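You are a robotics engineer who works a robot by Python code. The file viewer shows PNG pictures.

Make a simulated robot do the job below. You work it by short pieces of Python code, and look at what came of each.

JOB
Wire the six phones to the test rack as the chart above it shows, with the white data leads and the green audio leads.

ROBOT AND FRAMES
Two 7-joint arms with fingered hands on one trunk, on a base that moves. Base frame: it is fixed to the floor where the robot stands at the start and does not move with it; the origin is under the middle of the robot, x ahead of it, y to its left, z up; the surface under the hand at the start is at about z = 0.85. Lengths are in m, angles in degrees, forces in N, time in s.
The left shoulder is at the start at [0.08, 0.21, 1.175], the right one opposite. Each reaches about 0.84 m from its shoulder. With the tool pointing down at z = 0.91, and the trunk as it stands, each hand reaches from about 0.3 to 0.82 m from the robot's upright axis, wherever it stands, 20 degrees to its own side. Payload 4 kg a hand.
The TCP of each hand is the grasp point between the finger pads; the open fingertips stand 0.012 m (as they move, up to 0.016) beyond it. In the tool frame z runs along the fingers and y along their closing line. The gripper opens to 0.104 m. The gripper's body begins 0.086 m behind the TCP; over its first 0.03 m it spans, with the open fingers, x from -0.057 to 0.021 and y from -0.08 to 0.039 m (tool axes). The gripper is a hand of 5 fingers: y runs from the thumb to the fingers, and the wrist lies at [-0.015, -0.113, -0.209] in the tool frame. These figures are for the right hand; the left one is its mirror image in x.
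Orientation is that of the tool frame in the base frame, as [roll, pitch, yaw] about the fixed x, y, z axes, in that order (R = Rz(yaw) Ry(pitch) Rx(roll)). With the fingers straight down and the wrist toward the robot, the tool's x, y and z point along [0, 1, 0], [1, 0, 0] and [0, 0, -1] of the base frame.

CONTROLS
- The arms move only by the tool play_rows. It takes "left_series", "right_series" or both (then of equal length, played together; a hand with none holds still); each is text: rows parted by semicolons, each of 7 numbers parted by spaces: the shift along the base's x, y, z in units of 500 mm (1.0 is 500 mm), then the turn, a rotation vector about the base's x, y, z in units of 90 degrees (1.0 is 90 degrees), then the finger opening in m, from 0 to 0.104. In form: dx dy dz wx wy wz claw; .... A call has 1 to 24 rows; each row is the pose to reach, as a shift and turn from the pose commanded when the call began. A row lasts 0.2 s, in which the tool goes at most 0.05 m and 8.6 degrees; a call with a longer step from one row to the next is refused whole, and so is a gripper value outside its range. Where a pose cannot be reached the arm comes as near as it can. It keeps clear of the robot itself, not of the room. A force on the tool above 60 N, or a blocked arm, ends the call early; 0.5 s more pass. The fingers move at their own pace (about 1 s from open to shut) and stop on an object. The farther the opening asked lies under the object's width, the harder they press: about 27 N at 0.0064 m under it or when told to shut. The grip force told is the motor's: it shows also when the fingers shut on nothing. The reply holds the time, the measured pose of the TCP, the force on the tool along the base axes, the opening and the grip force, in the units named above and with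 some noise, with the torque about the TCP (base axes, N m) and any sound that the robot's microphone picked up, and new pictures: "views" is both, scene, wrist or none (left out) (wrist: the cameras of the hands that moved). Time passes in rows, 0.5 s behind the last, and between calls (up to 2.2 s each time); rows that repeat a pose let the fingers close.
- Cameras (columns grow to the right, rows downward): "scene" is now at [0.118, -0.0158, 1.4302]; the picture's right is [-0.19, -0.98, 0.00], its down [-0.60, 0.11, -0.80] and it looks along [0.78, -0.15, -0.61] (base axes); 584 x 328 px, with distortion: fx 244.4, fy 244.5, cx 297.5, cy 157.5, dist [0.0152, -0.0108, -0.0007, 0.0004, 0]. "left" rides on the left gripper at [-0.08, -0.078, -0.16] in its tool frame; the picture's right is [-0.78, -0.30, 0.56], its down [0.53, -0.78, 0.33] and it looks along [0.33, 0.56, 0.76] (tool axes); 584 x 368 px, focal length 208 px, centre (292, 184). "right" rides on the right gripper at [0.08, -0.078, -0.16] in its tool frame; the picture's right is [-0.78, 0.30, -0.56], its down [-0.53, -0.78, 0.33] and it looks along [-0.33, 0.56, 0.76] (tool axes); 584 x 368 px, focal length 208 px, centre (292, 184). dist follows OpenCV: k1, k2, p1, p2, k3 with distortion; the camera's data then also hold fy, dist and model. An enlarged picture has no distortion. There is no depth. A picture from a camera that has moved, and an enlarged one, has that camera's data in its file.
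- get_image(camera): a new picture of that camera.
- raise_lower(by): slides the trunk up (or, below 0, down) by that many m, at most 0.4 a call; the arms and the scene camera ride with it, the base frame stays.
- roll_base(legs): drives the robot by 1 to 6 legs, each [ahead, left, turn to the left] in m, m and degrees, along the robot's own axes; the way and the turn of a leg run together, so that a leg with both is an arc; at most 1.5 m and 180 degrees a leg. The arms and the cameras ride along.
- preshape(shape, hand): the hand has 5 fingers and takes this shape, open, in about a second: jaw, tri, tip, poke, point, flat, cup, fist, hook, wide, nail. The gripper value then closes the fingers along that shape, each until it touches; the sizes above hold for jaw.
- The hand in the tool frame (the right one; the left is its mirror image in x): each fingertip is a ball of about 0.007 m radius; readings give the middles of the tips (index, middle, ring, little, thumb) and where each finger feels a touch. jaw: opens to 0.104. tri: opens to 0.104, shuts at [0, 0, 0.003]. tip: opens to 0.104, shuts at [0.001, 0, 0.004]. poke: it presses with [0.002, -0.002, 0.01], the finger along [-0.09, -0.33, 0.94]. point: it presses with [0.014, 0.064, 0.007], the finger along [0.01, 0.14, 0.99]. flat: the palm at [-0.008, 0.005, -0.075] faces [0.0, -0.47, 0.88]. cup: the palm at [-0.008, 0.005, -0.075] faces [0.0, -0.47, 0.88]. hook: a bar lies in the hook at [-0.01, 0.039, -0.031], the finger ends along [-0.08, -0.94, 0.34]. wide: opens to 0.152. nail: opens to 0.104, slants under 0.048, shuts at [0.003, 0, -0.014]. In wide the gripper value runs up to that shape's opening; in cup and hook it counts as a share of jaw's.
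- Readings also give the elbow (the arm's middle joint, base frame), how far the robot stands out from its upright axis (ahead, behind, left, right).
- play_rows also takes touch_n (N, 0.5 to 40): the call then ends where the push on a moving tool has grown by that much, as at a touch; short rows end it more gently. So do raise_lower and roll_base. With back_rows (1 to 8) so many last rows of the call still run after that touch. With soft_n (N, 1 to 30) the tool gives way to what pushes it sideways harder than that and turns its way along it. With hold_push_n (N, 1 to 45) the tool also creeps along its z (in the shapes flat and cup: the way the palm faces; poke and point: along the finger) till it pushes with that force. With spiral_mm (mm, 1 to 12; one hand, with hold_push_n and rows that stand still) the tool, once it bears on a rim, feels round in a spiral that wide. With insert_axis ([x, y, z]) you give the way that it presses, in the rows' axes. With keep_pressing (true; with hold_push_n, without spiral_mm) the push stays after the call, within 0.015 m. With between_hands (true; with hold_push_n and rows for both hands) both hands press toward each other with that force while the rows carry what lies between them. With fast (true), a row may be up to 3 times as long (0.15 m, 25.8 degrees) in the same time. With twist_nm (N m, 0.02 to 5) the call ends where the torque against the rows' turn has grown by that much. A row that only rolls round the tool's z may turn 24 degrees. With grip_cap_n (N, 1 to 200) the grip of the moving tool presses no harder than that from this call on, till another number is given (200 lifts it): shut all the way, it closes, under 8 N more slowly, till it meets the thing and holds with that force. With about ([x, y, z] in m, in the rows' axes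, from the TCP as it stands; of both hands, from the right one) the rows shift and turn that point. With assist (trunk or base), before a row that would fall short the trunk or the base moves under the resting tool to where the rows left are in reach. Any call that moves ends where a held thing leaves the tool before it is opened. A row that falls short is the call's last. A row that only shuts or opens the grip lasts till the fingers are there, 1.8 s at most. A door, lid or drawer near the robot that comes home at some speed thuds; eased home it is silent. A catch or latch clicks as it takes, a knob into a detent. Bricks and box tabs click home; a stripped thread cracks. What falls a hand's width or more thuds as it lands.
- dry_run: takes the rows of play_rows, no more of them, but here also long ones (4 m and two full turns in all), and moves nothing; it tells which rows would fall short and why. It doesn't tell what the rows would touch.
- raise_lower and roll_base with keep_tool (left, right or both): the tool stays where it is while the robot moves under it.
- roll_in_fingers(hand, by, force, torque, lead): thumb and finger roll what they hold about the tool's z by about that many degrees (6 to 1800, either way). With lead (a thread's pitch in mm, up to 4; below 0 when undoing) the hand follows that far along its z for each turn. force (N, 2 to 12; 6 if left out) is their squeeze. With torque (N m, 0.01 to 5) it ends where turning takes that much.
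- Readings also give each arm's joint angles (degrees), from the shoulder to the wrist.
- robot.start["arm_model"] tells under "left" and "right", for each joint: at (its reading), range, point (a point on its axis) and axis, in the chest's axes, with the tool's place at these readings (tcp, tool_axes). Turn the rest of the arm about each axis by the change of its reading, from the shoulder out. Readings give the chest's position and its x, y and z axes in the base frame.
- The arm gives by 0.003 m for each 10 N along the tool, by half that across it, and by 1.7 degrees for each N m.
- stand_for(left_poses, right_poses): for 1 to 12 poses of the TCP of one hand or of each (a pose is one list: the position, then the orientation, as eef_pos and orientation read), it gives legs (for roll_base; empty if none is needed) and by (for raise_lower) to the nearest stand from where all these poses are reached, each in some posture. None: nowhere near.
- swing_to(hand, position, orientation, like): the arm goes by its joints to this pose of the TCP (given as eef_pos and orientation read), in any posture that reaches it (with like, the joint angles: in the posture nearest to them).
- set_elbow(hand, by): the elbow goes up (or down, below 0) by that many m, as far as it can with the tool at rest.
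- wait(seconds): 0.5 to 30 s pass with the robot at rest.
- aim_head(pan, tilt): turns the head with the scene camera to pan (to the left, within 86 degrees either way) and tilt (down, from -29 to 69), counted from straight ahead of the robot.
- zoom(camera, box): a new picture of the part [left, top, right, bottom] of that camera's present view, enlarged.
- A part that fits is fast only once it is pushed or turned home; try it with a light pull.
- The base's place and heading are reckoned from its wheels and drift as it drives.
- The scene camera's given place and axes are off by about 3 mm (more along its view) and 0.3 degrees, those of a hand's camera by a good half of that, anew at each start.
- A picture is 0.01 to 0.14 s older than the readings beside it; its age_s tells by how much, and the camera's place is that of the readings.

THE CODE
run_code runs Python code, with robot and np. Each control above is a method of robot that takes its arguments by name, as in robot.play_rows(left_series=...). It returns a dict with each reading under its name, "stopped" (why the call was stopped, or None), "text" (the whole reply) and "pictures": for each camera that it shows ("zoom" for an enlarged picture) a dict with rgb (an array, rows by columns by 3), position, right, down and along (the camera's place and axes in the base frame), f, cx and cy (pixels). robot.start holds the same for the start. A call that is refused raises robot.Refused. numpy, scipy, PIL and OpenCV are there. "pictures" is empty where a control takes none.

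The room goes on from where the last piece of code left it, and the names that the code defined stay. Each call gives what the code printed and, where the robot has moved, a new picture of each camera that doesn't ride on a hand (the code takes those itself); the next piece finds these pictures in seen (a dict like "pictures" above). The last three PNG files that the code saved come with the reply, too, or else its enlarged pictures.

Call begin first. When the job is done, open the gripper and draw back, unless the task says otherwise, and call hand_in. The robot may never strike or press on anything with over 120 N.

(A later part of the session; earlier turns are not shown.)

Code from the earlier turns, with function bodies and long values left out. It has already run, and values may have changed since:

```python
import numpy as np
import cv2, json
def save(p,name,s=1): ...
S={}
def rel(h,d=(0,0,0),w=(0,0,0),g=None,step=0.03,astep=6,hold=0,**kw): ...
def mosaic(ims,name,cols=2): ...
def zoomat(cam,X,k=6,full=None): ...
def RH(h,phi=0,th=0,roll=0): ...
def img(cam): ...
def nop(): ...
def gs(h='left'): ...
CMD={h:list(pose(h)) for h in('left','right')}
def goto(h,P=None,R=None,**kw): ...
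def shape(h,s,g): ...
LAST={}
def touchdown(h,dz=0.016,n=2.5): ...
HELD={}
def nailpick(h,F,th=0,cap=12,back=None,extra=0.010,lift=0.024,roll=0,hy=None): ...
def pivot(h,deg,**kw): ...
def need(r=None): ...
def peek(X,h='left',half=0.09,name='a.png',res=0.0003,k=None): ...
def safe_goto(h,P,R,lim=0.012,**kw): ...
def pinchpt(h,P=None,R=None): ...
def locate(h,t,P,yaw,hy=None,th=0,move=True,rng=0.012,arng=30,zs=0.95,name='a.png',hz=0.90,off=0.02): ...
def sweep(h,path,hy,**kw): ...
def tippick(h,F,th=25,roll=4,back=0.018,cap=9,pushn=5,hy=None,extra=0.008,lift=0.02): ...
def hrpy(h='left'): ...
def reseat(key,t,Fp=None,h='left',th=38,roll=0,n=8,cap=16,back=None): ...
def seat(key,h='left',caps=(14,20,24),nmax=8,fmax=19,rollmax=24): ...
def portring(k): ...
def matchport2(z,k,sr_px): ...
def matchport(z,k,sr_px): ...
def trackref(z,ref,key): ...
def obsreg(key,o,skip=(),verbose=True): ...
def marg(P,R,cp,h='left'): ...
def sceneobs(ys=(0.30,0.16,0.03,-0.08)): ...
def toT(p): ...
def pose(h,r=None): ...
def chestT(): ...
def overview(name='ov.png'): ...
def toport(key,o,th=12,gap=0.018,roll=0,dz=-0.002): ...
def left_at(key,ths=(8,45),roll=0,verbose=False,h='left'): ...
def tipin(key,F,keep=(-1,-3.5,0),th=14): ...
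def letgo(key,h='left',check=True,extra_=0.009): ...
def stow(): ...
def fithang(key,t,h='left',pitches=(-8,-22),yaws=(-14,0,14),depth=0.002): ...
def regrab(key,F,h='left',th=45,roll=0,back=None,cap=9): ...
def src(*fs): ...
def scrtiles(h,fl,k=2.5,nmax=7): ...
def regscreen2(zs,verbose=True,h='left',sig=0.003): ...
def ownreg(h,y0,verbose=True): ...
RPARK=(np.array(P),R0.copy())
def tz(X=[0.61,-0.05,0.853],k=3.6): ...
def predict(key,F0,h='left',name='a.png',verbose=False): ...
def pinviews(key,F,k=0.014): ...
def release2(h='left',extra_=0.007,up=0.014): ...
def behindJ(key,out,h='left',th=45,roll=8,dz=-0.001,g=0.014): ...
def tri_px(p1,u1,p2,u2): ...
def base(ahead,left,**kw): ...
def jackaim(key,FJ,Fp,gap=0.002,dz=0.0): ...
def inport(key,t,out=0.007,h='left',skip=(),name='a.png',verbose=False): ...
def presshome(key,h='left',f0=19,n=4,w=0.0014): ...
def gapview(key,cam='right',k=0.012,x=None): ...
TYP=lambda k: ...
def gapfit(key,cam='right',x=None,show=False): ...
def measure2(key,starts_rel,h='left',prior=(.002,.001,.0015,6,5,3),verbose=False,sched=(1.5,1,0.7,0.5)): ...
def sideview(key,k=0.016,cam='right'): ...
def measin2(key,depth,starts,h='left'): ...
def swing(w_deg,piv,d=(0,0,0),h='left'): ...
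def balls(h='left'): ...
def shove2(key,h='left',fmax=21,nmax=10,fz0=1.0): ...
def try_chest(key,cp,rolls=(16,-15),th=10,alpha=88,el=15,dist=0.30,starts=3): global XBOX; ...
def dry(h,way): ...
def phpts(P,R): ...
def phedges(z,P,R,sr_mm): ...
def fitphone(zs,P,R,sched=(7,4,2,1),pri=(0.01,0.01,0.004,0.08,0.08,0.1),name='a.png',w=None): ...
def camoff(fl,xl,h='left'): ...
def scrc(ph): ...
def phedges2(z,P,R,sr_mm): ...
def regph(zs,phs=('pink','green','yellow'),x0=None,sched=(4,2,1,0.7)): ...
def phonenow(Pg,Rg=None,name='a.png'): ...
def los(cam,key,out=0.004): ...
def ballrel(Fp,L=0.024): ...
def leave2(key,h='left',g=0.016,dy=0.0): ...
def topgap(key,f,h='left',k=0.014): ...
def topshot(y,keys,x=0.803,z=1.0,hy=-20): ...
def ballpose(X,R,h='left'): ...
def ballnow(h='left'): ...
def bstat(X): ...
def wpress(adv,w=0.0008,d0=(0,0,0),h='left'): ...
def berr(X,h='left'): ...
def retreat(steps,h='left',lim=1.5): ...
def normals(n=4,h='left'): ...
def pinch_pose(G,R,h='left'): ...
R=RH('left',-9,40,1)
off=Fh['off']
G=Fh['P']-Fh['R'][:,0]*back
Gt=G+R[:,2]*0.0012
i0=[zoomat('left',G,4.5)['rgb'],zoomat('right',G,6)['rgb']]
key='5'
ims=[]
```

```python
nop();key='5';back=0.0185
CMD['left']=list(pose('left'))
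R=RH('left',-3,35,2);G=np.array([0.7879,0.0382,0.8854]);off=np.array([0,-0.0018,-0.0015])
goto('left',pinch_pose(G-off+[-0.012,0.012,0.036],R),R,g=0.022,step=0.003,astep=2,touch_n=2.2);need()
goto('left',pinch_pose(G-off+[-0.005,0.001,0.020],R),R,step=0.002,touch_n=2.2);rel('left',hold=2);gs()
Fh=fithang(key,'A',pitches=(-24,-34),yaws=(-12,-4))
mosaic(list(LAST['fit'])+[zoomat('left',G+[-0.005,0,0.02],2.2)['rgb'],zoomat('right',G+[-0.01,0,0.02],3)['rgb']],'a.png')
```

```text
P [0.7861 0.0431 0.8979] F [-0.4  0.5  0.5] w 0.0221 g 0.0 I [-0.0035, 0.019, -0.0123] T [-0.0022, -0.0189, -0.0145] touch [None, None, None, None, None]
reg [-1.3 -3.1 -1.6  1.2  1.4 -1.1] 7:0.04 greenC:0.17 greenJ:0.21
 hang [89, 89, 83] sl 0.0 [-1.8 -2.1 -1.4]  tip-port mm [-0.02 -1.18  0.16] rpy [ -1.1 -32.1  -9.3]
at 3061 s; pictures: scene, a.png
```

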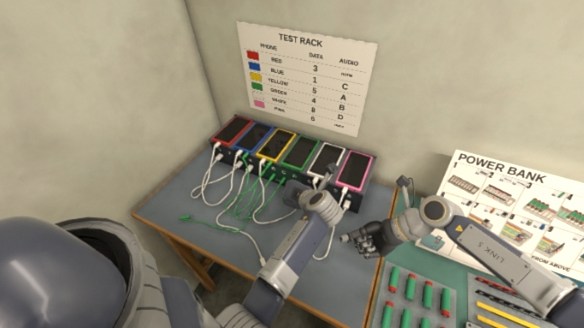

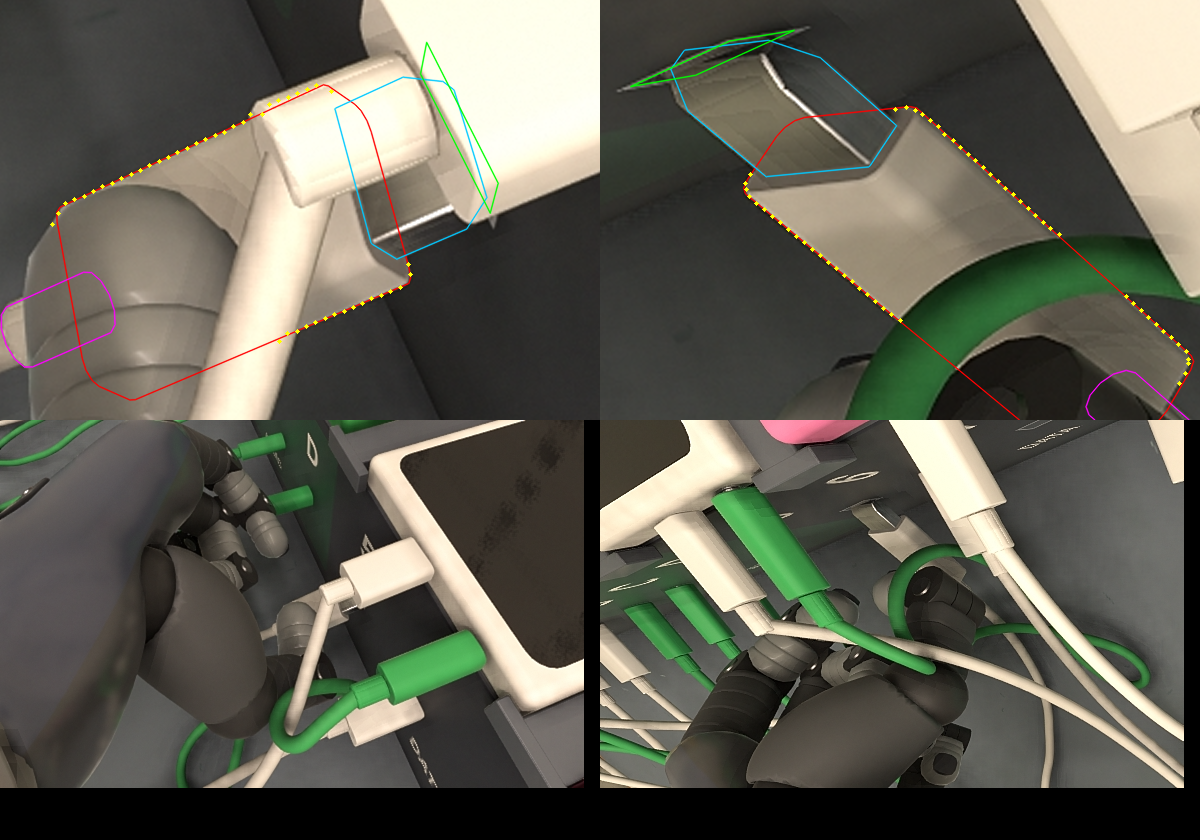

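```python
nop();key='5';back=0.0175
off=np.array([-0.001,-0.002,-0.0014])
G=Fh['P']-Fh['R'][:,0]*back;Gt=G-Fh['R'][:,2]*0.0048;print(G,Gt)
goto('left',pinch_pose(Gt-off+[-0.002,0,0.012],R),R,g=0.0215,step=0.002,touch_n=2.5);need()
goto('left',pinch_pose(Gt-off,R),R,step=0.001,touch_n=3);rel('left',hold=2);gs();print(pinch_pose(Gt-off,R))
i0=[zoomat('left',G,4.5)['rgb'],zoomat('right',G,6)['rgb']]
mosaic(i0,'a.png')
```

```text
[0.7881 0.0365 0.884 ] [0.7906 0.036  0.8799]
STOP stopped in row 8 (left hand): the force on the tool changed by as much as was asked; the commanded pose now lies on the row's line, as far along as the tool got
Traceback (most recent call last):
  File "code512", line 4, in <module>
    goto('left',pinch_pose(Gt-off+[-0.002,0,0.012],R),R,g=0.0215,step=0.002,touch_n=2.5);need()
                                                                                         ~~~~^^
  File "code74", line 4, in need
    if S['stopped']: raise Halt(S['stopped'])
                     ^^^^^^^^^^^^^^^^^^^^^^^^
Halt: stopped in row 8 (left hand): the force on the tool changed by as much as was asked; the commanded pose now lies on the row's line, as far along as the tool got
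at 3063 s; pictures: scene
```

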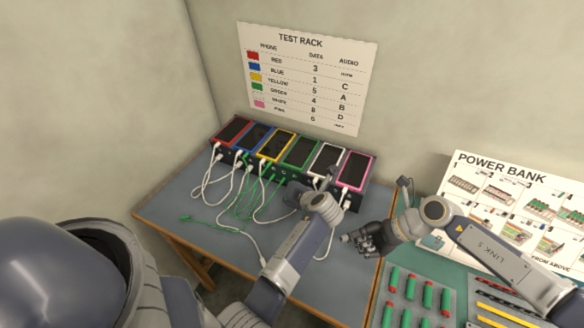

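```python
nop();rel('left',hold=2);gs()
mosaic([zoomat('left',G,4.5)['rgb'],zoomat('right',G,6)['rgb'],zoomat('left',G+[-0.005,0,0.02],2)['rgb'],zoomat('right',G+[-0.01,0,0.02],3)['rgb']],'a.png')
```

```text
P [0.7913 0.0418 0.8888] F [-1.3  0.7  0.5] w 0.0207 g 0.1 I [-0.0028, 0.018, -0.0131] T [-0.003, -0.0183, -0.0148] touch [None, None, None, None, [-0.0019, -0.0452, -0.0131]]
at 3064 s; pictures: scene, a.png
```

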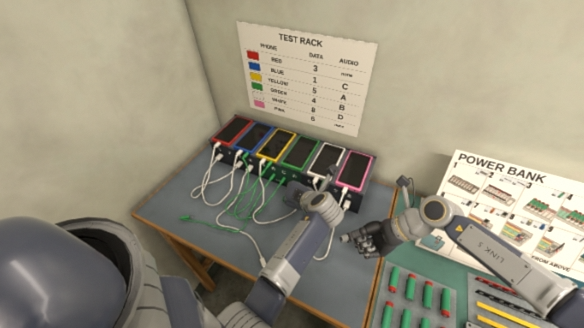

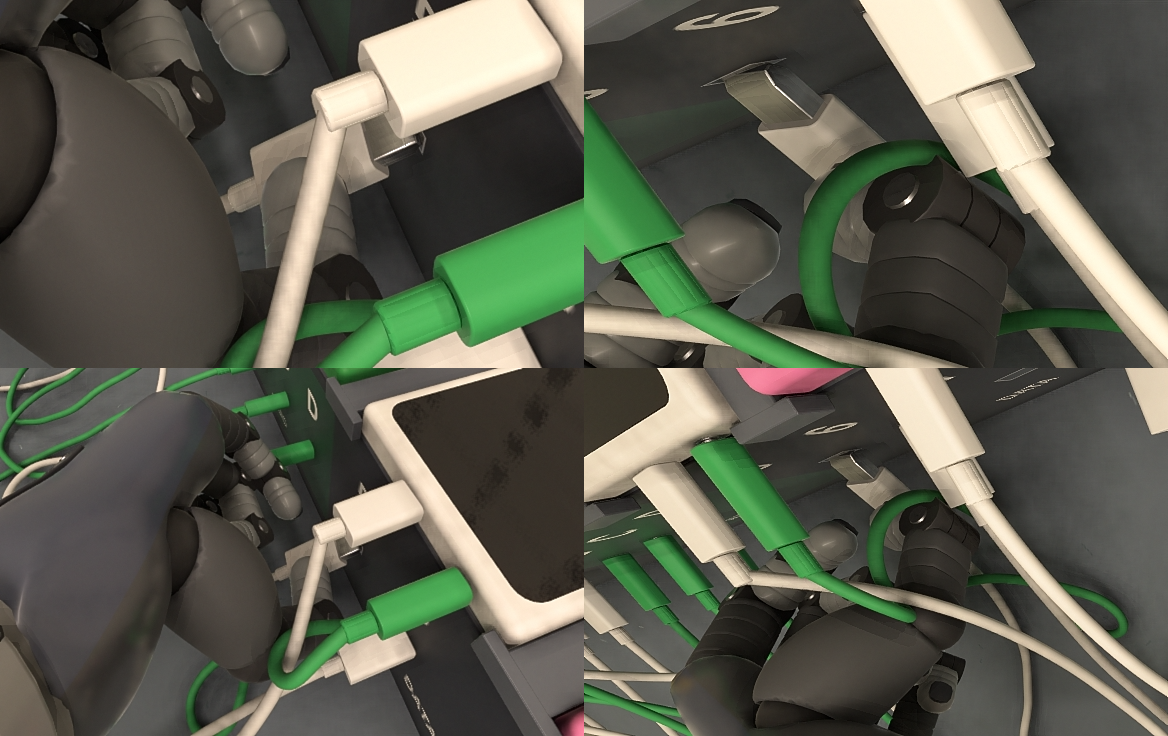

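```python
nop();key='5';back=0.0195
G=Fh['P']-Fh['R'][:,0]*back;Gt=G-Fh['R'][:,2]*0.0048
R=RH('left',-7,35,-1)
rel('left',(-0.003,0,0.002),step=0.002)
goto('left',pinch_pose(Gt-off+[-0.009,0.0015,0.017],R),R,step=0.002,astep=2,touch_n=3);need()
goto('left',pinch_pose(Gt-off+[-0.009,0.001,-0.003],R),R,step=0.001,touch_n=3);stp=S['stopped'];rel('left',hold=2);gs()
if not stp:
    goto('left',pinch_pose(Gt-off,R),R,step=0.001,touch_n=3);rel('left',hold=2);gs()
print(pinch_pose(Gt-off,R))
mosaic([zoomat('left',G,4.5)['rgb'],zoomat('right',G,6)['rgb'],zoomat('left',G+[-0.005,0,0.02],2)['rgb'],zoomat('right',G+[-0.01,0,0.02],3)['rgb']],'a.png')
```

```text
STOP stopped in row 16 (left hand): the force on the tool changed by as much as was asked; the commanded pose now lies on the row's line, as far along as the tool got
 P [0.7833 0.0391 0.8742] F [-1.  -0.   1.7] w 0.0148 g 0.9 I [-0.0032, 0.0152, -0.0134] T [-0.0027, -0.0137, -0.0159] touch [None, None, None, None, None]
[0.7935 0.0389 0.871 ]
at 3070 s; pictures: scene, a.png
```

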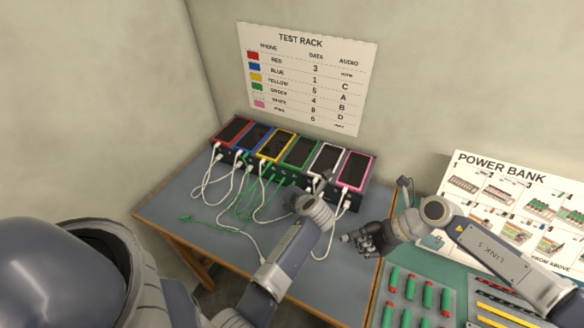

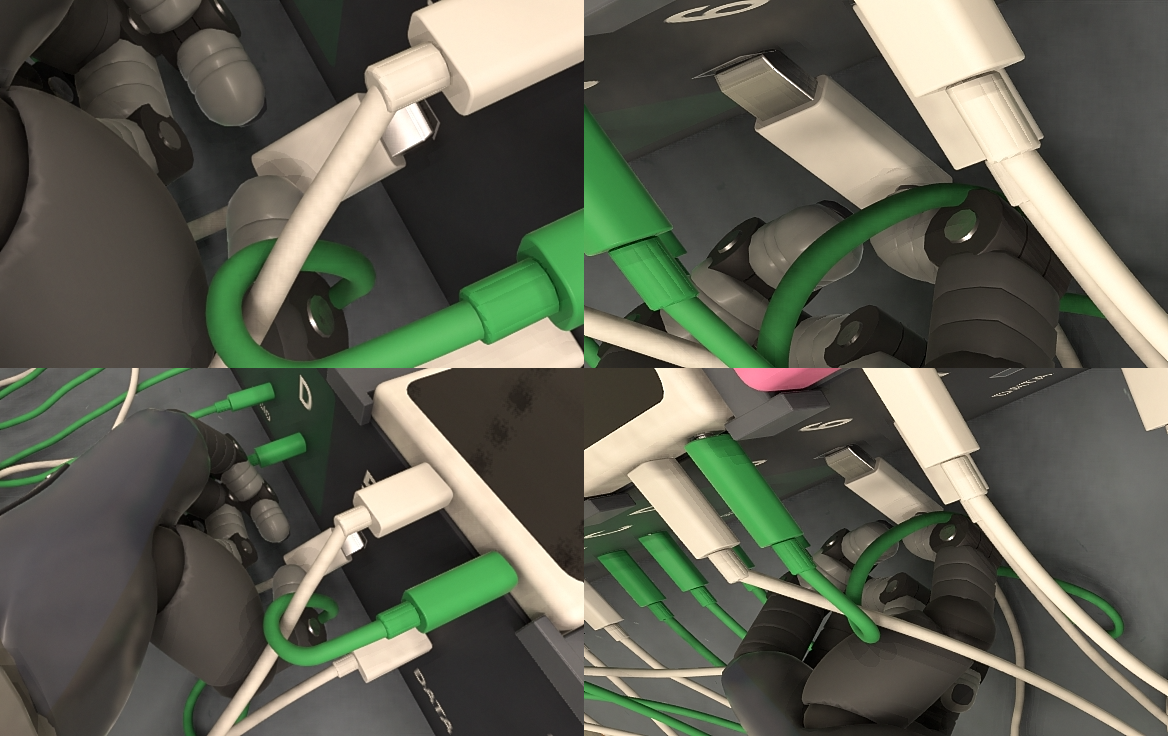

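```python
nop();key='5'
Fh=fithang(key,'A',pitches=(-16,-26,-34),yaws=(-10,0))
Pm,Rm=pose('left');pin=pinchpt('left',CMD['left'][0],Rm)+Fh['off'];print('pinch in plug frame',(Fh['R'].T@(pin-Fh['P'])*1000).round(1),pin)
mosaic(list(LAST['fit']),'a.png')
```

```text
reg [-1.1 -2.4 -1.5 -0.   1.4 -2.1] 7:0.04 greenJ:0.03
 hang [121, 121, 119] sl 0.4 [-1.6 -2.7 -1.5]  tip-port mm [-0.22 -1.9   0.12] rpy [ 16.7 -36.   -8. ]
pinch in plug frame [-26.5   0.9   5.8] [0.7782 0.036  0.8819]
at 3070 s; pictures: a.png
```

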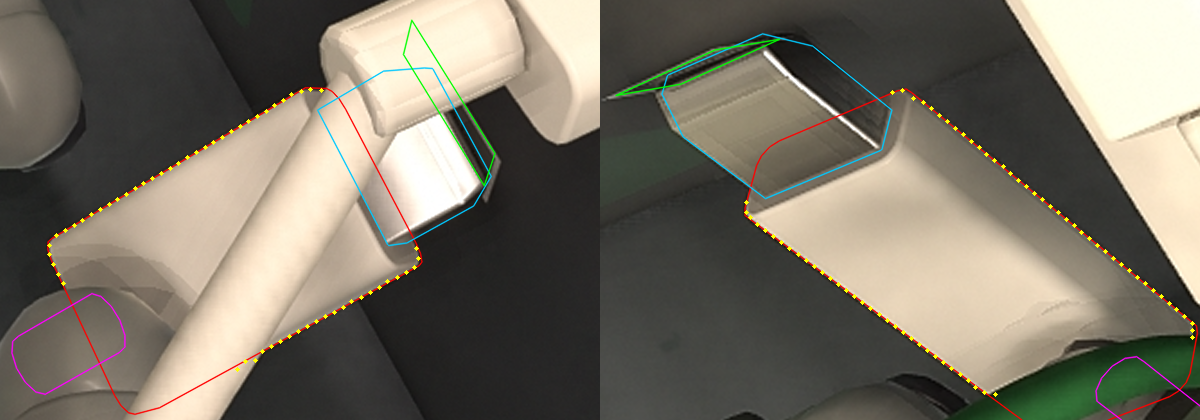

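```python
nop();key='5'
rel('left',(-0.001,0,0.006),g=0.006,step=0.002,hold=2);gs()
for d in([(-0.003,0.0,0.012)],[(-0.010,0.008,0.012)],[(-0.010,0.02,0.012)]):
    ok=retreat(d)
    if not ok: break
i0=zoomat('right',G+[-0.02,0,0.025],2.6)['rgb']
if ok: ok=retreat([(-0.015,0.02,0.03),(-0.02,0.01,0.05)])
mosaic([i0,zoomat('right',G+[-0.04,0,0.0],2.2)['rgb'],img('left')['rgb'],tz([0.72,0.06,0.88],4)],'a.png')
```

```text
STOP stopped in row 4 (left hand): the held thing left the tool; the commanded pose is now the measured one
 P [0.7843 0.0391 0.879 ] F [0.2 0.2 0.8] w 0.0076 g 5.5 I [-0.0037, 0.0106, -0.0152] T [-0.0041, -0.0096, -0.0156] touch [None, None, None, None, None]
   [0.7814 0.041  0.89  ] F [-0.  -0.2  0.1] []
   [0.7723 0.0487 0.9024] F [0.4 0.  0. ] []
   [0.7613 0.0672 0.9138] F [ 0.1  0.1 -0.1] []
   [0.7457 0.0883 0.943 ] F [-0.1 -0.2  0.4] []
   [0.7266 0.0971 0.9944] F [-0.2 -0.   0.1] []
at 3089 s; pictures: scene, a.png
```

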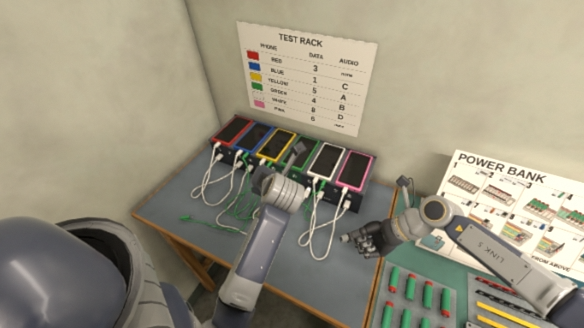

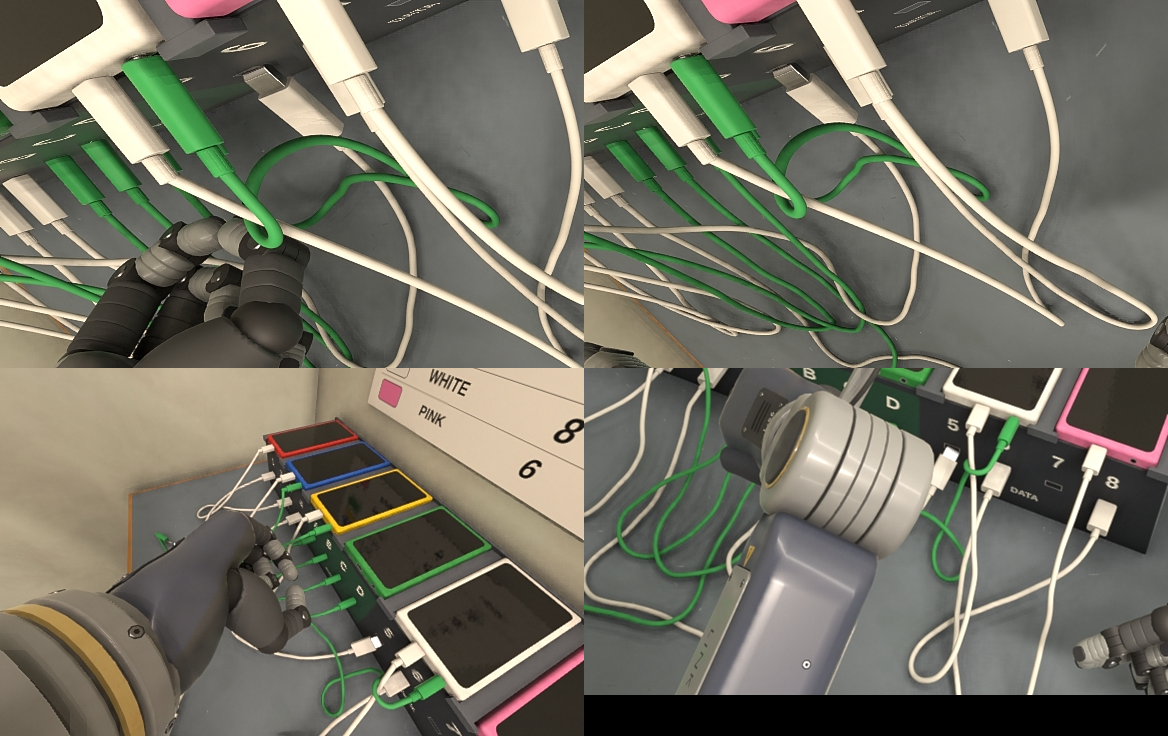

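```python
nop()
safe_goto('right',(0.60,-0.27,1.04),CMD['right'][1]);safe_goto('right',(0.56,-0.38,1.08),RPARK[1])
stow();zs=overview()
save(cv2.resize(tz([0.69,0.08,0.87],4.5),None,fx=2,fy=2,interpolation=cv2.INTER_CUBIC),'b.png');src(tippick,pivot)
```

```text
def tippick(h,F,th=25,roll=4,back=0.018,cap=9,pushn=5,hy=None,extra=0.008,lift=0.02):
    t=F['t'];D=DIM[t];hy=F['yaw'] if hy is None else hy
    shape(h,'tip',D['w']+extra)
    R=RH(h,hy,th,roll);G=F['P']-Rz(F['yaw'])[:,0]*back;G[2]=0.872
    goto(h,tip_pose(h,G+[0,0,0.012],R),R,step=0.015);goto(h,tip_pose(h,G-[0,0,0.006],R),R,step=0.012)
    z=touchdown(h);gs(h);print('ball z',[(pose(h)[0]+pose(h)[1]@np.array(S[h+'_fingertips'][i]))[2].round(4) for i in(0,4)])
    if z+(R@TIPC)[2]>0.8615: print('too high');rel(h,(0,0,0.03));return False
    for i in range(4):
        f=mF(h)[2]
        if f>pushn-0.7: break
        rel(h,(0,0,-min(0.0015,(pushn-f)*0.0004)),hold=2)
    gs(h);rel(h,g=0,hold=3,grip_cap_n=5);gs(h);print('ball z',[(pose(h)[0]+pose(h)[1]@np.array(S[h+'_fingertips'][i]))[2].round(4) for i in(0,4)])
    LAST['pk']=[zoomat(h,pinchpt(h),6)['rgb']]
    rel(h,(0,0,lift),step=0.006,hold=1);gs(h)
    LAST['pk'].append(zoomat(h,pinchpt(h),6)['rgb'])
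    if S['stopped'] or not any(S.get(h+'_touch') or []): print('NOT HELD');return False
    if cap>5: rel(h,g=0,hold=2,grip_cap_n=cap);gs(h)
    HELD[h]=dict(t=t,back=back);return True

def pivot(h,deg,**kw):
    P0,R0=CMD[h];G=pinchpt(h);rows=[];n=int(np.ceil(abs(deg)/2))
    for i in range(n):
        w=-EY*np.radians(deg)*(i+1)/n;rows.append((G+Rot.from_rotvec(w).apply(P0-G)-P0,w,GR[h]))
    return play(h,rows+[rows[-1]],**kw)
at 3097 s; pictures: scene, ov.png, b.png
```

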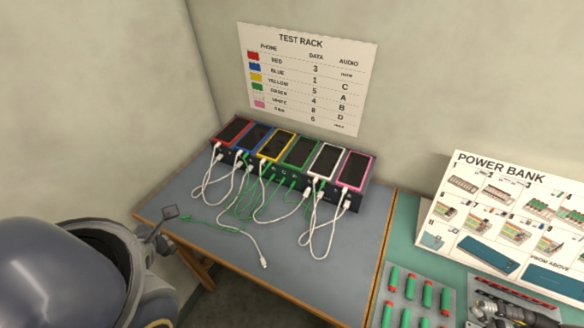

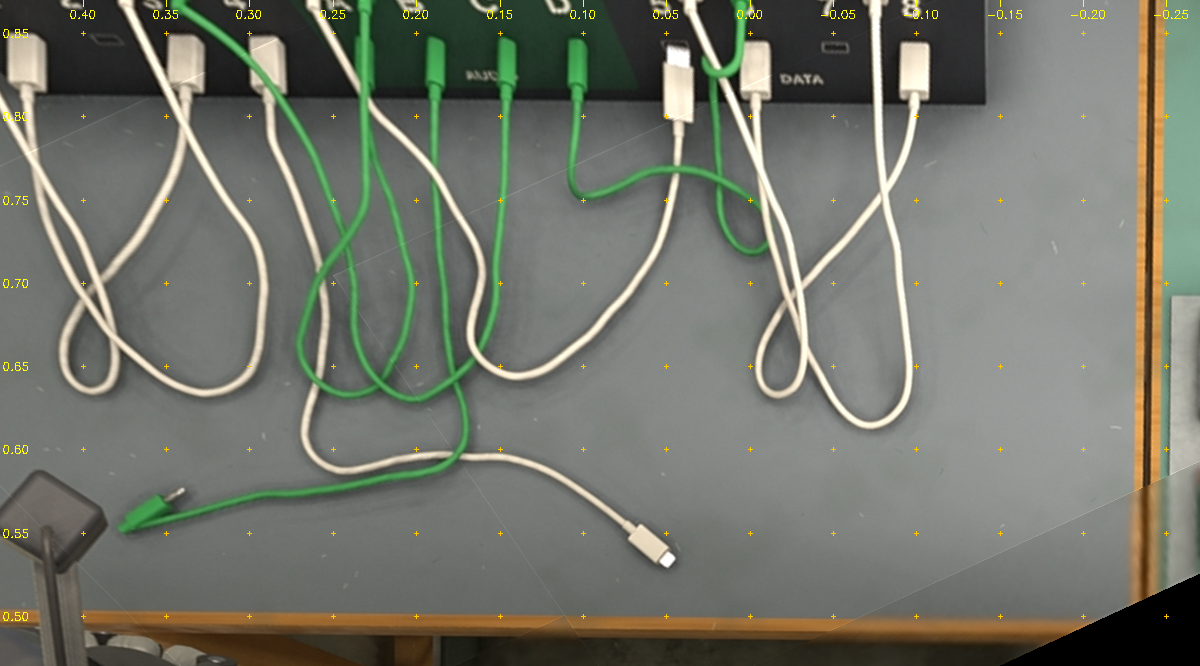

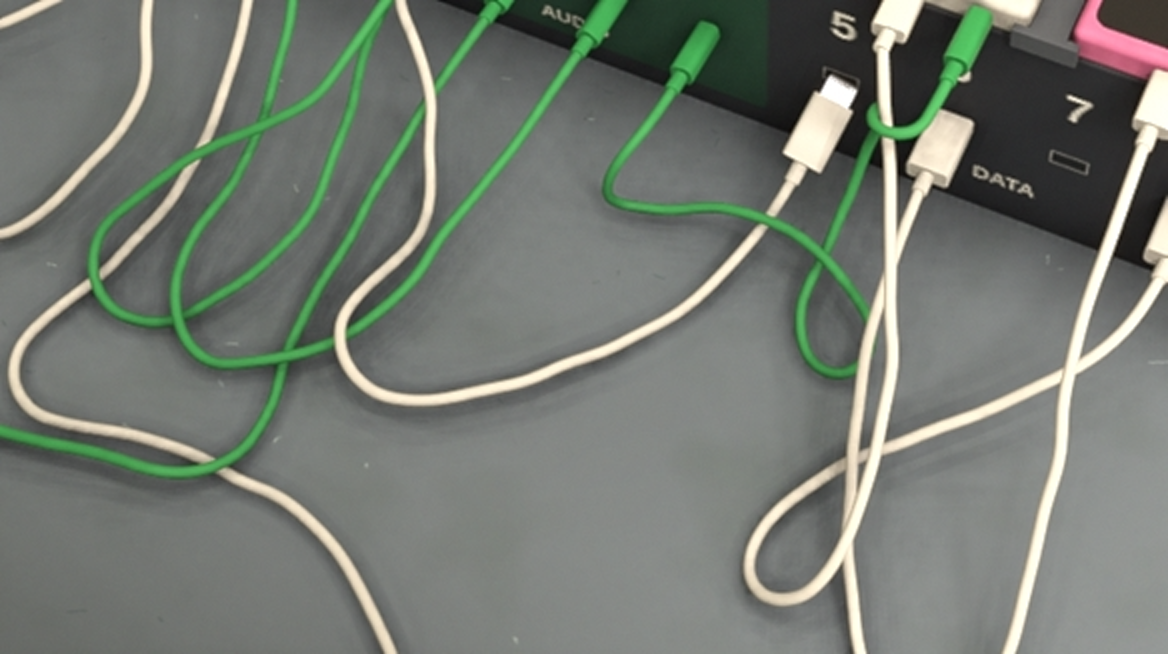

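```python
nop()
safe_goto('left',(0.58,0.14,1.0),RH('left',-50,8));rel('left',g=0.014,grip_cap_n=4);shape('left','tip',0.001)
safe_goto('left',(0.675,0.118,0.95),RH('left',-60,0))
ok=sweep('left',[(0.682,0.120),(0.645,0.105),(0.605,0.085)],-60,zs=0.93);print(ok)
mosaic([peek([0.69,0.06],half=0.12,res=0.0005,name=None),img('left')['rgb'],zoomat('right',[0.70,0.05,0.87],3)['rgb']],'a.png')
```

```text
touch z 0.8622
 P [0.6037 0.0837 0.8631] F [ 0.3 -0.9  1.2] w 0.0 g 4.2 I [-0.0021, 0.0055, 0.0043] T [0.0006, -0.0048, 0.0031] touch [None, None, None, None, None]
True
at 3117 s; pictures: scene, a.png
```

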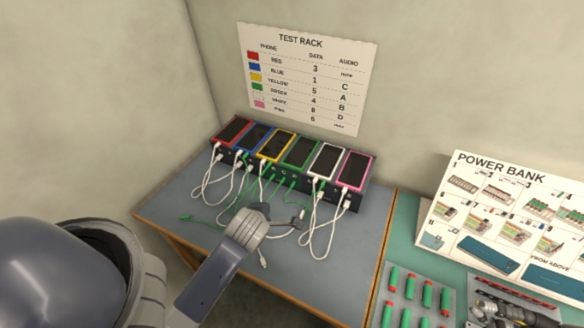

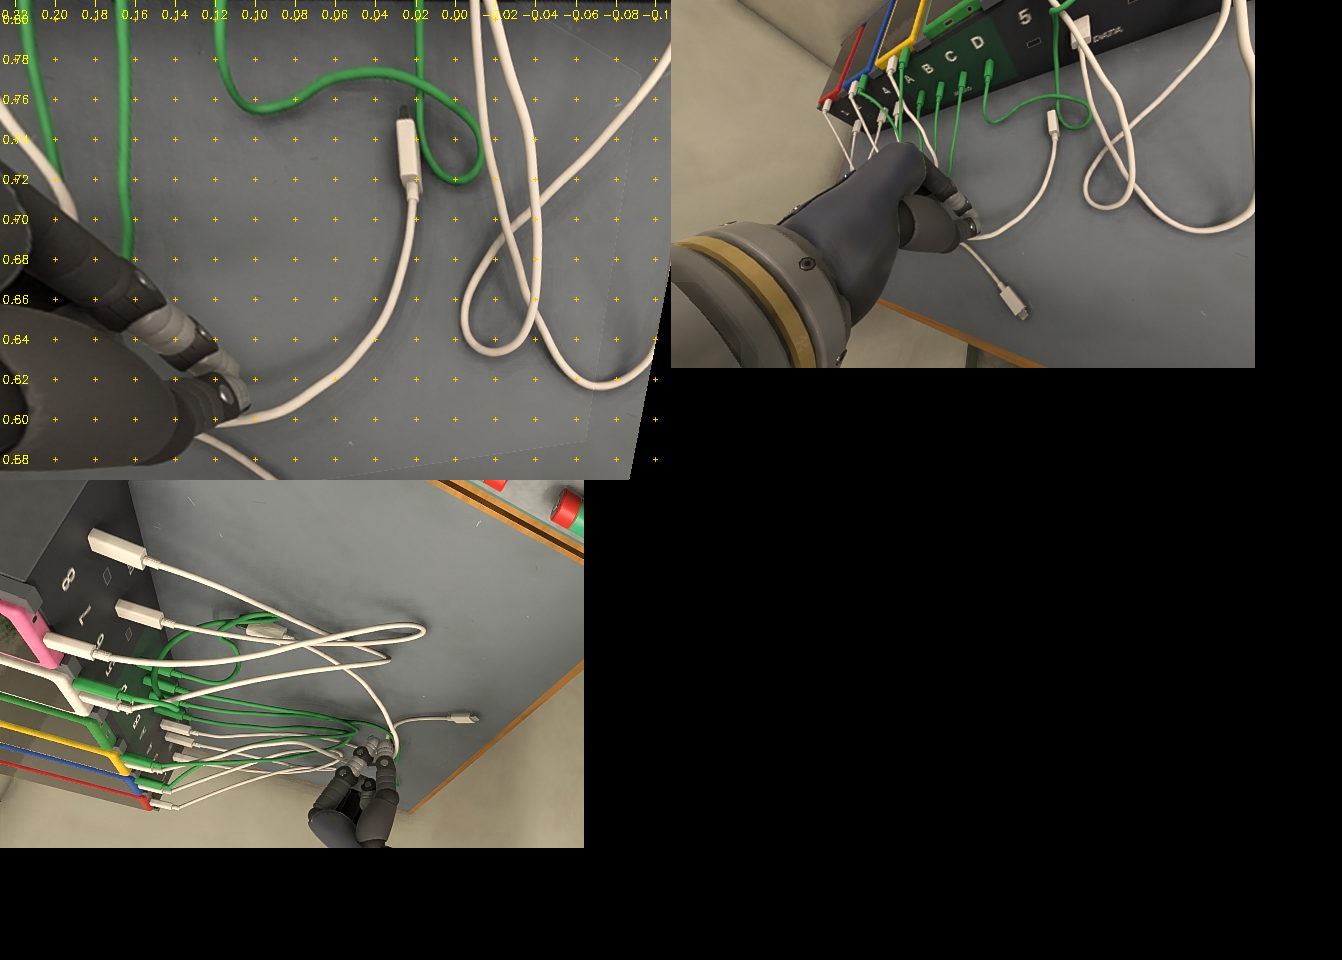

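```python
nop()
ok=sweep('left',[(0.660,0.016),(0.660,0.04),(0.650,0.066)],-90,th=8,zs=0.915);print(ok)
safe_goto('left',(0.63,0.10,0.925),RH('left',-60,0))
mosaic([peek([0.68,0.06],half=0.11,res=0.0005,name=None),img('left')['rgb'],zoomat('right',[0.70,0.05,0.87],3)['rgb']],'a.png')
```

```text
touch z 0.8633
 P [0.6489 0.0673 0.8634] F [0.4 0.3 0.6] w 0.0 g 3.6 I [-0.0017, 0.0039, 0.0044] T [0.0011, -0.0062, 0.0046] touch [None, None, None, None, None]
True
at 3131 s; pictures: scene, a.png
```

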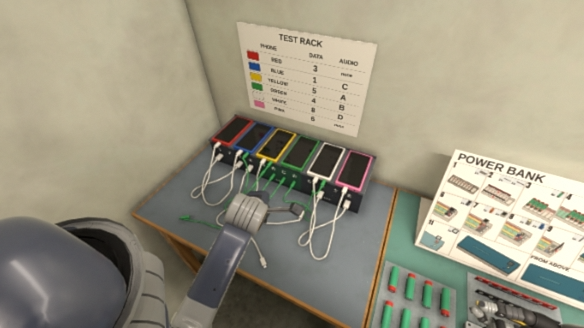

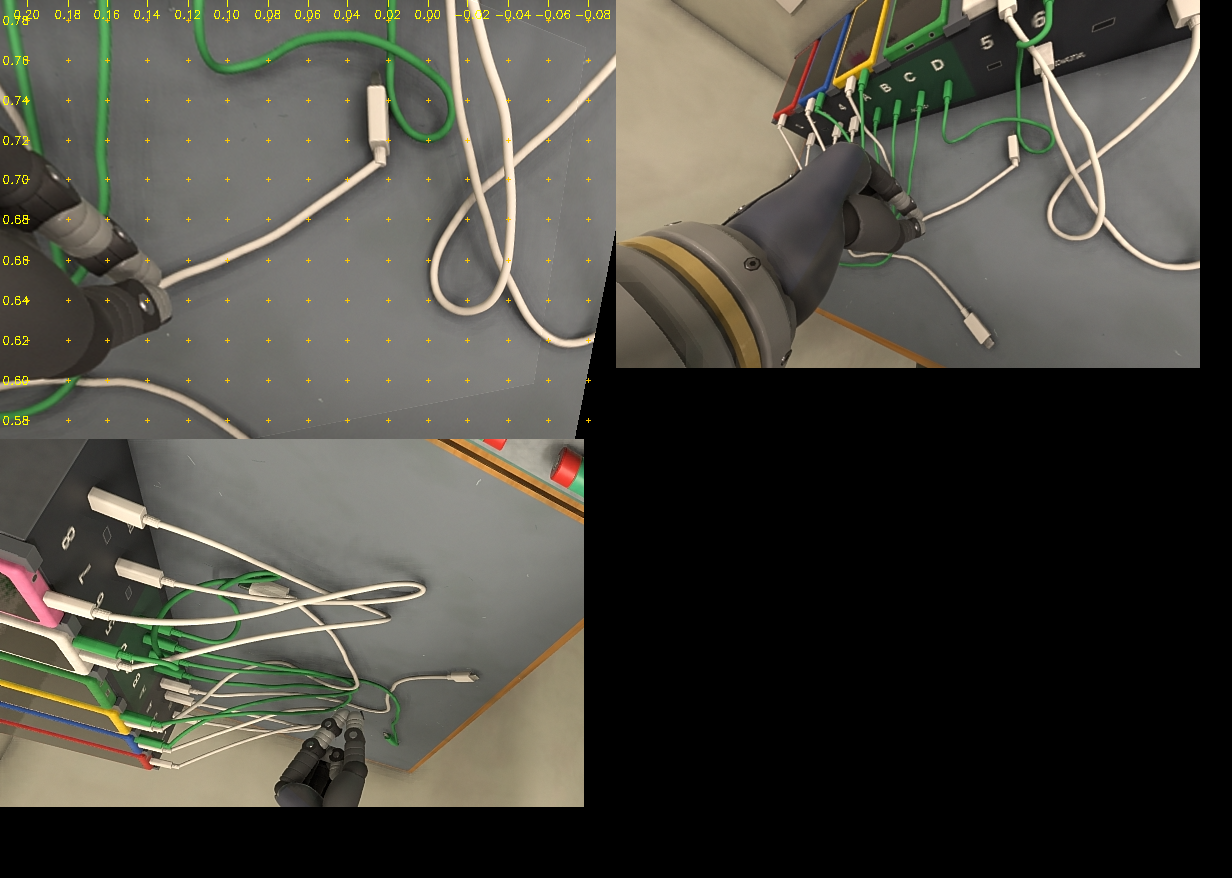

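```python
nop()
def cordslide(A,B,hy,h='left',press=2.0):
    shape(h,'tip',0.012);R=RH(h,hy,0)
    safe_goto(h,np.r_[A,0.91],R);goto(h,np.r_[A,0.869],R,step=0.012)
    z=touchdown(h);print('touch z',z)
    if z>0.8655: rel(h,(0,0,0.03));return False
    rel(h,(0,0,-0.0005),g=0,hold=4,grip_cap_n=6);gs(h)
    goto(h,np.r_[B,CMD[h][0][2]],step=0.006,hold=1);gs(h)
    rel(h,g=0.012,hold=2);rel(h,(0,0,0.01),step=0.004);rel(h,(0,0,0.04),step=0.015,hold=2);gs(h);return True
cordslide((0.690,0.058),(0.640,0.108),-60)
mosaic([peek([0.68,0.07],half=0.11,res=0.0005,name=None),img('left')['rgb'],zoomat('right',[0.68,0.07,0.87],3)['rgb']],'a.png')
```

```text
touch z 0.8622
 P [0.6887 0.057  0.8627] F [-0.9 -0.9  1.7] w 0.0001 g 5.5 I [-0.0031, 0.0023, 0.0033] T [0.0002, -0.0051, 0.0039] touch [None, None, None, None, None]
 P [0.6409 0.1074 0.8624] F [ 1.  -1.4  2.5] w 0.0001 g 6.0 I [-0.0031, 0.0023, 0.0033] T [0.001, -0.0049, 0.0047] touch [None, None, None, None, None]
 P [0.6398 0.1091 0.9121] F [-0.4  0.   0.1] w 0.0105 g 0.1 I [-0.0009, 0.0128, 0.0042] T [-0.0002, -0.0131, 0.0029] touch [None, None, None, None, None]
at 3144 s; pictures: scene, a.png
```

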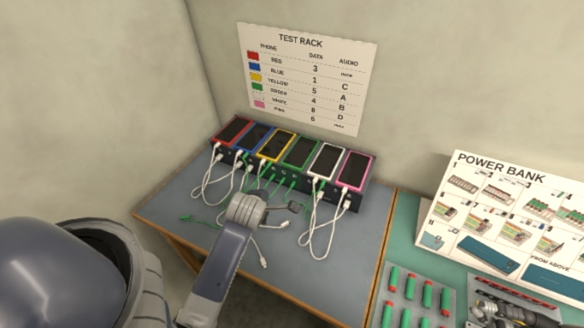

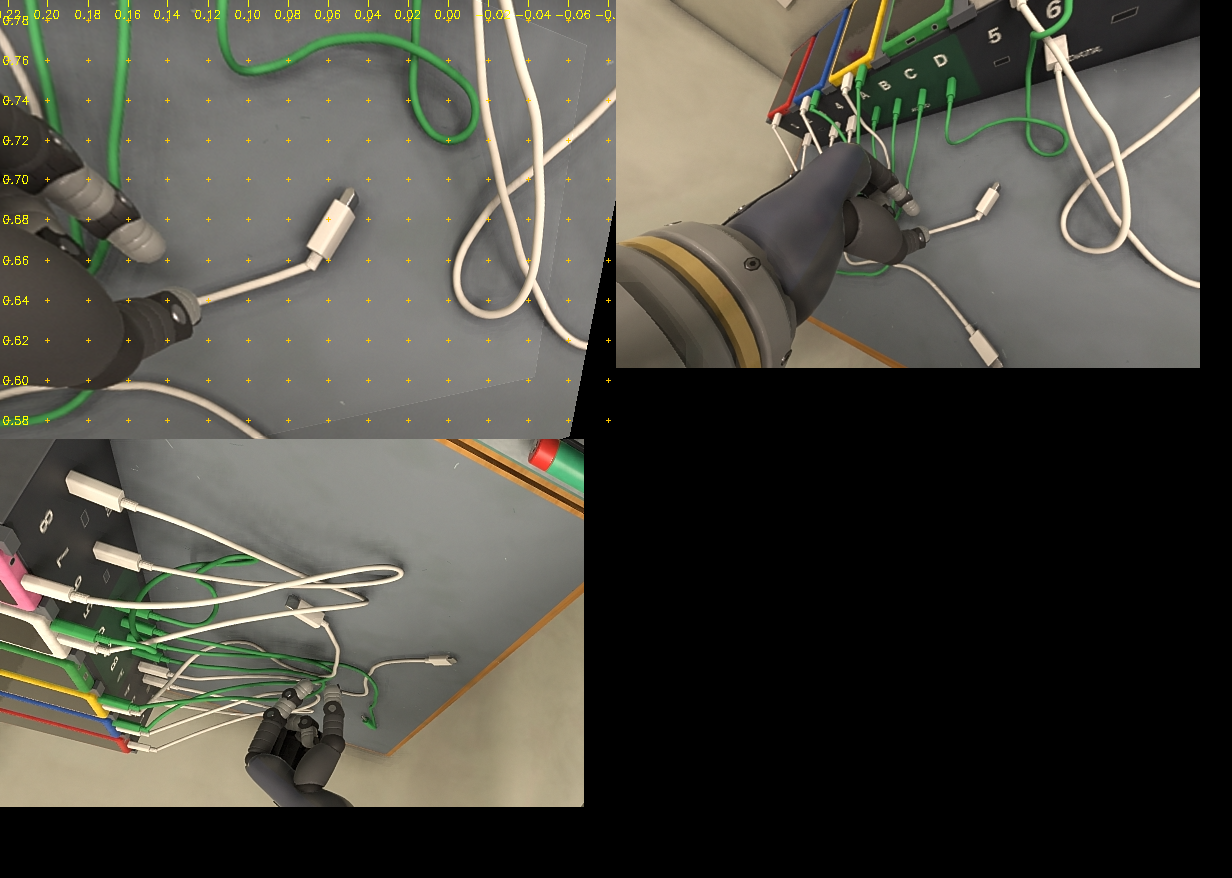

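```python
nop()
z=zoomat('left',[0.675,0.057,0.857],6);i0=z['rgb']
shape('left','tip',0.001);R=RH('left',-110,0)
c=np.array([0.6745,0.0565]);n=np.array([0.5,0.866])
safe_goto('left',np.r_[c-n*0.02,0.91],R);goto('left',np.r_[c-n*0.02,0.8735],R,step=0.006,touch_n=2)
goto('left',np.r_[c+n*0.012,0.8745],R,step=0.002,touch_n=3);gs()
rel('left',(0,0,0.04),step=0.012)
safe_goto('left',(0.655,0.075,0.915),RH('left',-45,0),hold=1)
mosaic([i0,zoomat('left',[0.675,0.06,0.857],5)['rgb'],img('left')['rgb'],zoomat('right',[0.68,0.07,0.86],6)['rgb']],'a.png')
```

```text
P [0.6795 0.0673 0.8751] F [ 0.2  0.8 -0.2] w 0.0 g 5.8 I [-0.0022, 0.0041, 0.0043] T [0.0004, -0.0056, 0.003] touch [None, None, None, None, None]
at 3157 s; pictures: scene, a.png
```

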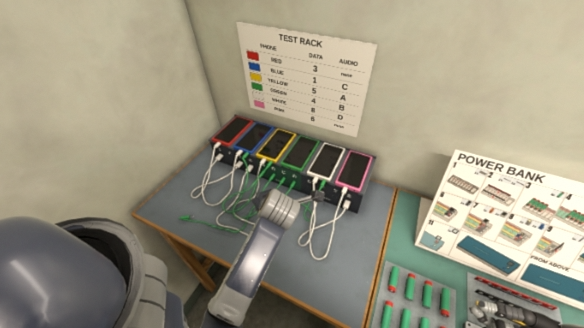

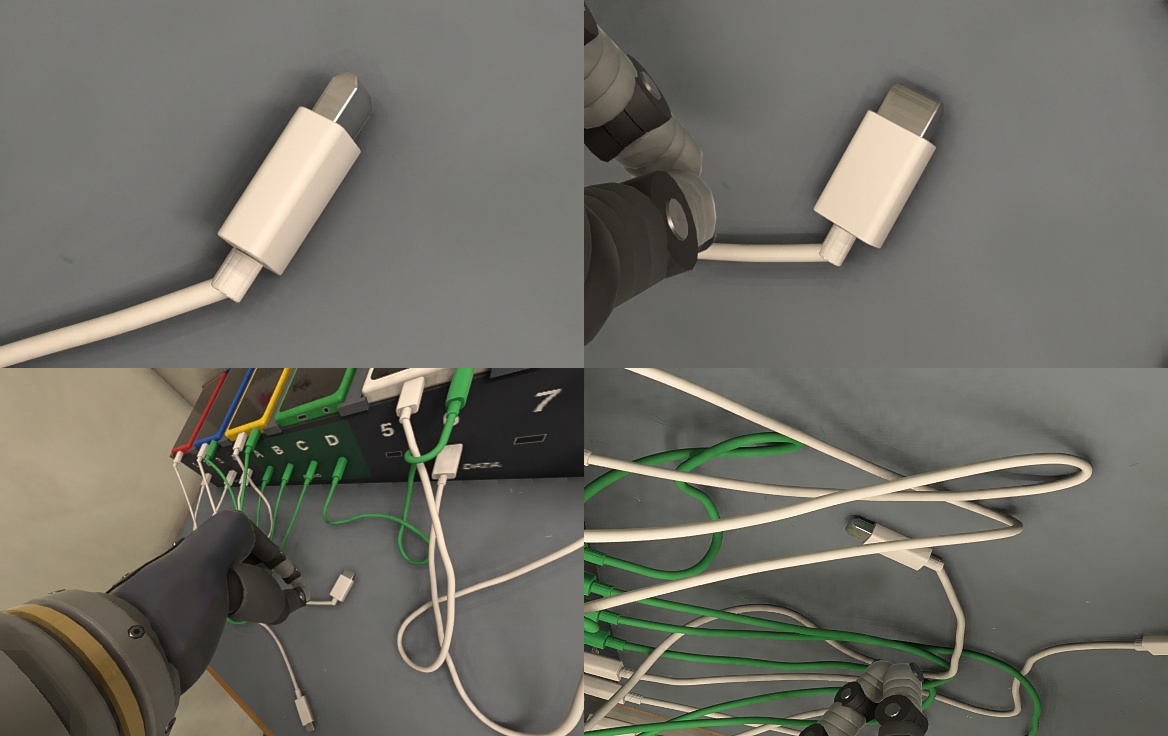

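```python
nop()
rel('left',(0,0,0.02));shape('left','nail',0.026);print(S['left_fingertips'])
safe_goto('left',(0.665,0.068,0.905),RH('left',-28,5),hold=1)
F=locate('left','A',[0.690,0.058],-22,move=False,rng=0.016,name=None);ims=list(LAST['loc'])
mosaic(ims+[img('left')['rgb']],'a.png')
```

```text
[[-0.0023, 0.0206, -0.0141], [0.0087, -0.0047, -0.0472], [0.0248, -0.0069, -0.0551], [0.0355, -0.0079, -0.0605], [-0.0014, -0.0207, -0.0148]]
loc [0.6885 0.0618 0.8537] -11.7 [81, 81, 49, 48, 82] [ -0.5   0.3 -11.7]
at 3162 s; pictures: scene, a.png
```

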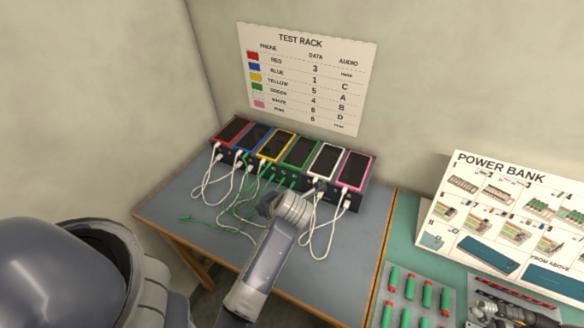

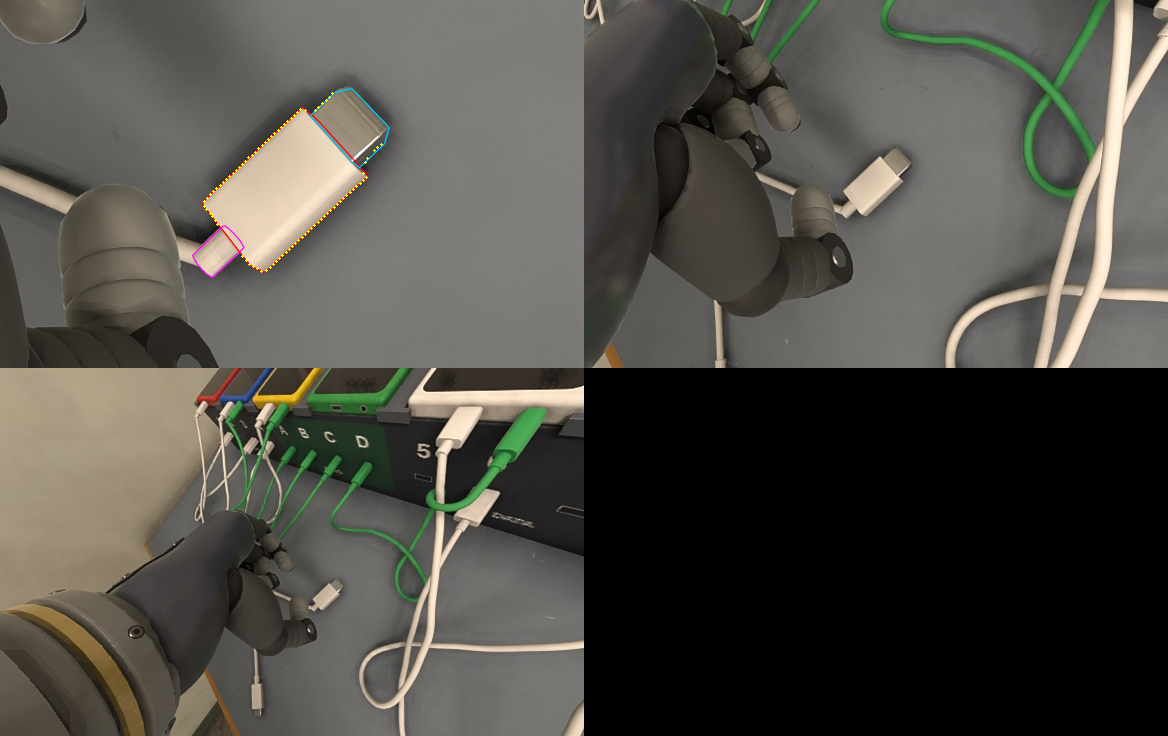

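```python
nop()
ok=nailpick('left',F,th=18,cap=8,back=0.020,hy=-13);print(ok)
ims=list(LAST['pk'])
if ok:
    HELD['left']['back']=0.019
    rel('left',(0,0,0.02),step=0.006,hold=2);gs()
    ims+=[zoomat('left',pinchpt('left'),6)['rgb'],zoomat('right',pinchpt('left'),6)['rgb']]
mosaic(ims+[img('left')['rgb']],'a.png')
```

```text
P [0.672  0.0654 0.8428] F [-1.  -0.2  0.3] w 0.0258 g 0.1 I [-0.002, 0.0212, -0.014] T [-0.0014, -0.0207, -0.0148] touch [[0.0012, 0.0152, -0.0069], None, None, None, [0.0023, -0.0223, -0.0084]]
 P [0.6724 0.064  0.8428] F [-0.1 -0.5  2.9] w 0.0118 g 4.9 I [-0.0033, 0.0113, -0.0142] T [-0.0029, -0.0151, -0.0165] touch [[-0.002, 0.008, -0.0117], None, None, None, [-0.002, -0.0094, -0.0132]]
 P [0.671  0.0656 0.8672] F [-0.4  0.9 -0.1] w 0.0111 g 2.9 I [-0.0037, 0.0111, -0.0146] T [-0.0032, -0.0152, -0.0145] touch [[-0.0031, 0.0061, -0.0108], None, None, None, [-0.0021, -0.0089, -0.0102]]
 P [0.6707 0.0652 0.8676] F [-0.4 -0.2 -0.2] w 0.0103 g 3.6 I [-0.0037, 0.0111, -0.0146] T [-0.0025, -0.0137, -0.0148] touch [[-0.0027, 0.0058, -0.0111], None, None, None, [-0.0024, -0.0093, -0.0092]]
True
 P [0.6715 0.0657 0.8865] F [ 0.4 -0.  -0.5] w 0.0103 g 3.9 I [-0.0037, 0.0111, -0.0146] T [-0.0025, -0.0137, -0.0148] touch [[-0.0022, 0.0061, -0.0115], None, None, None, [-0.0023, -0.0096, -0.0098]]
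at 3171 s; pictures: scene, a.png
```

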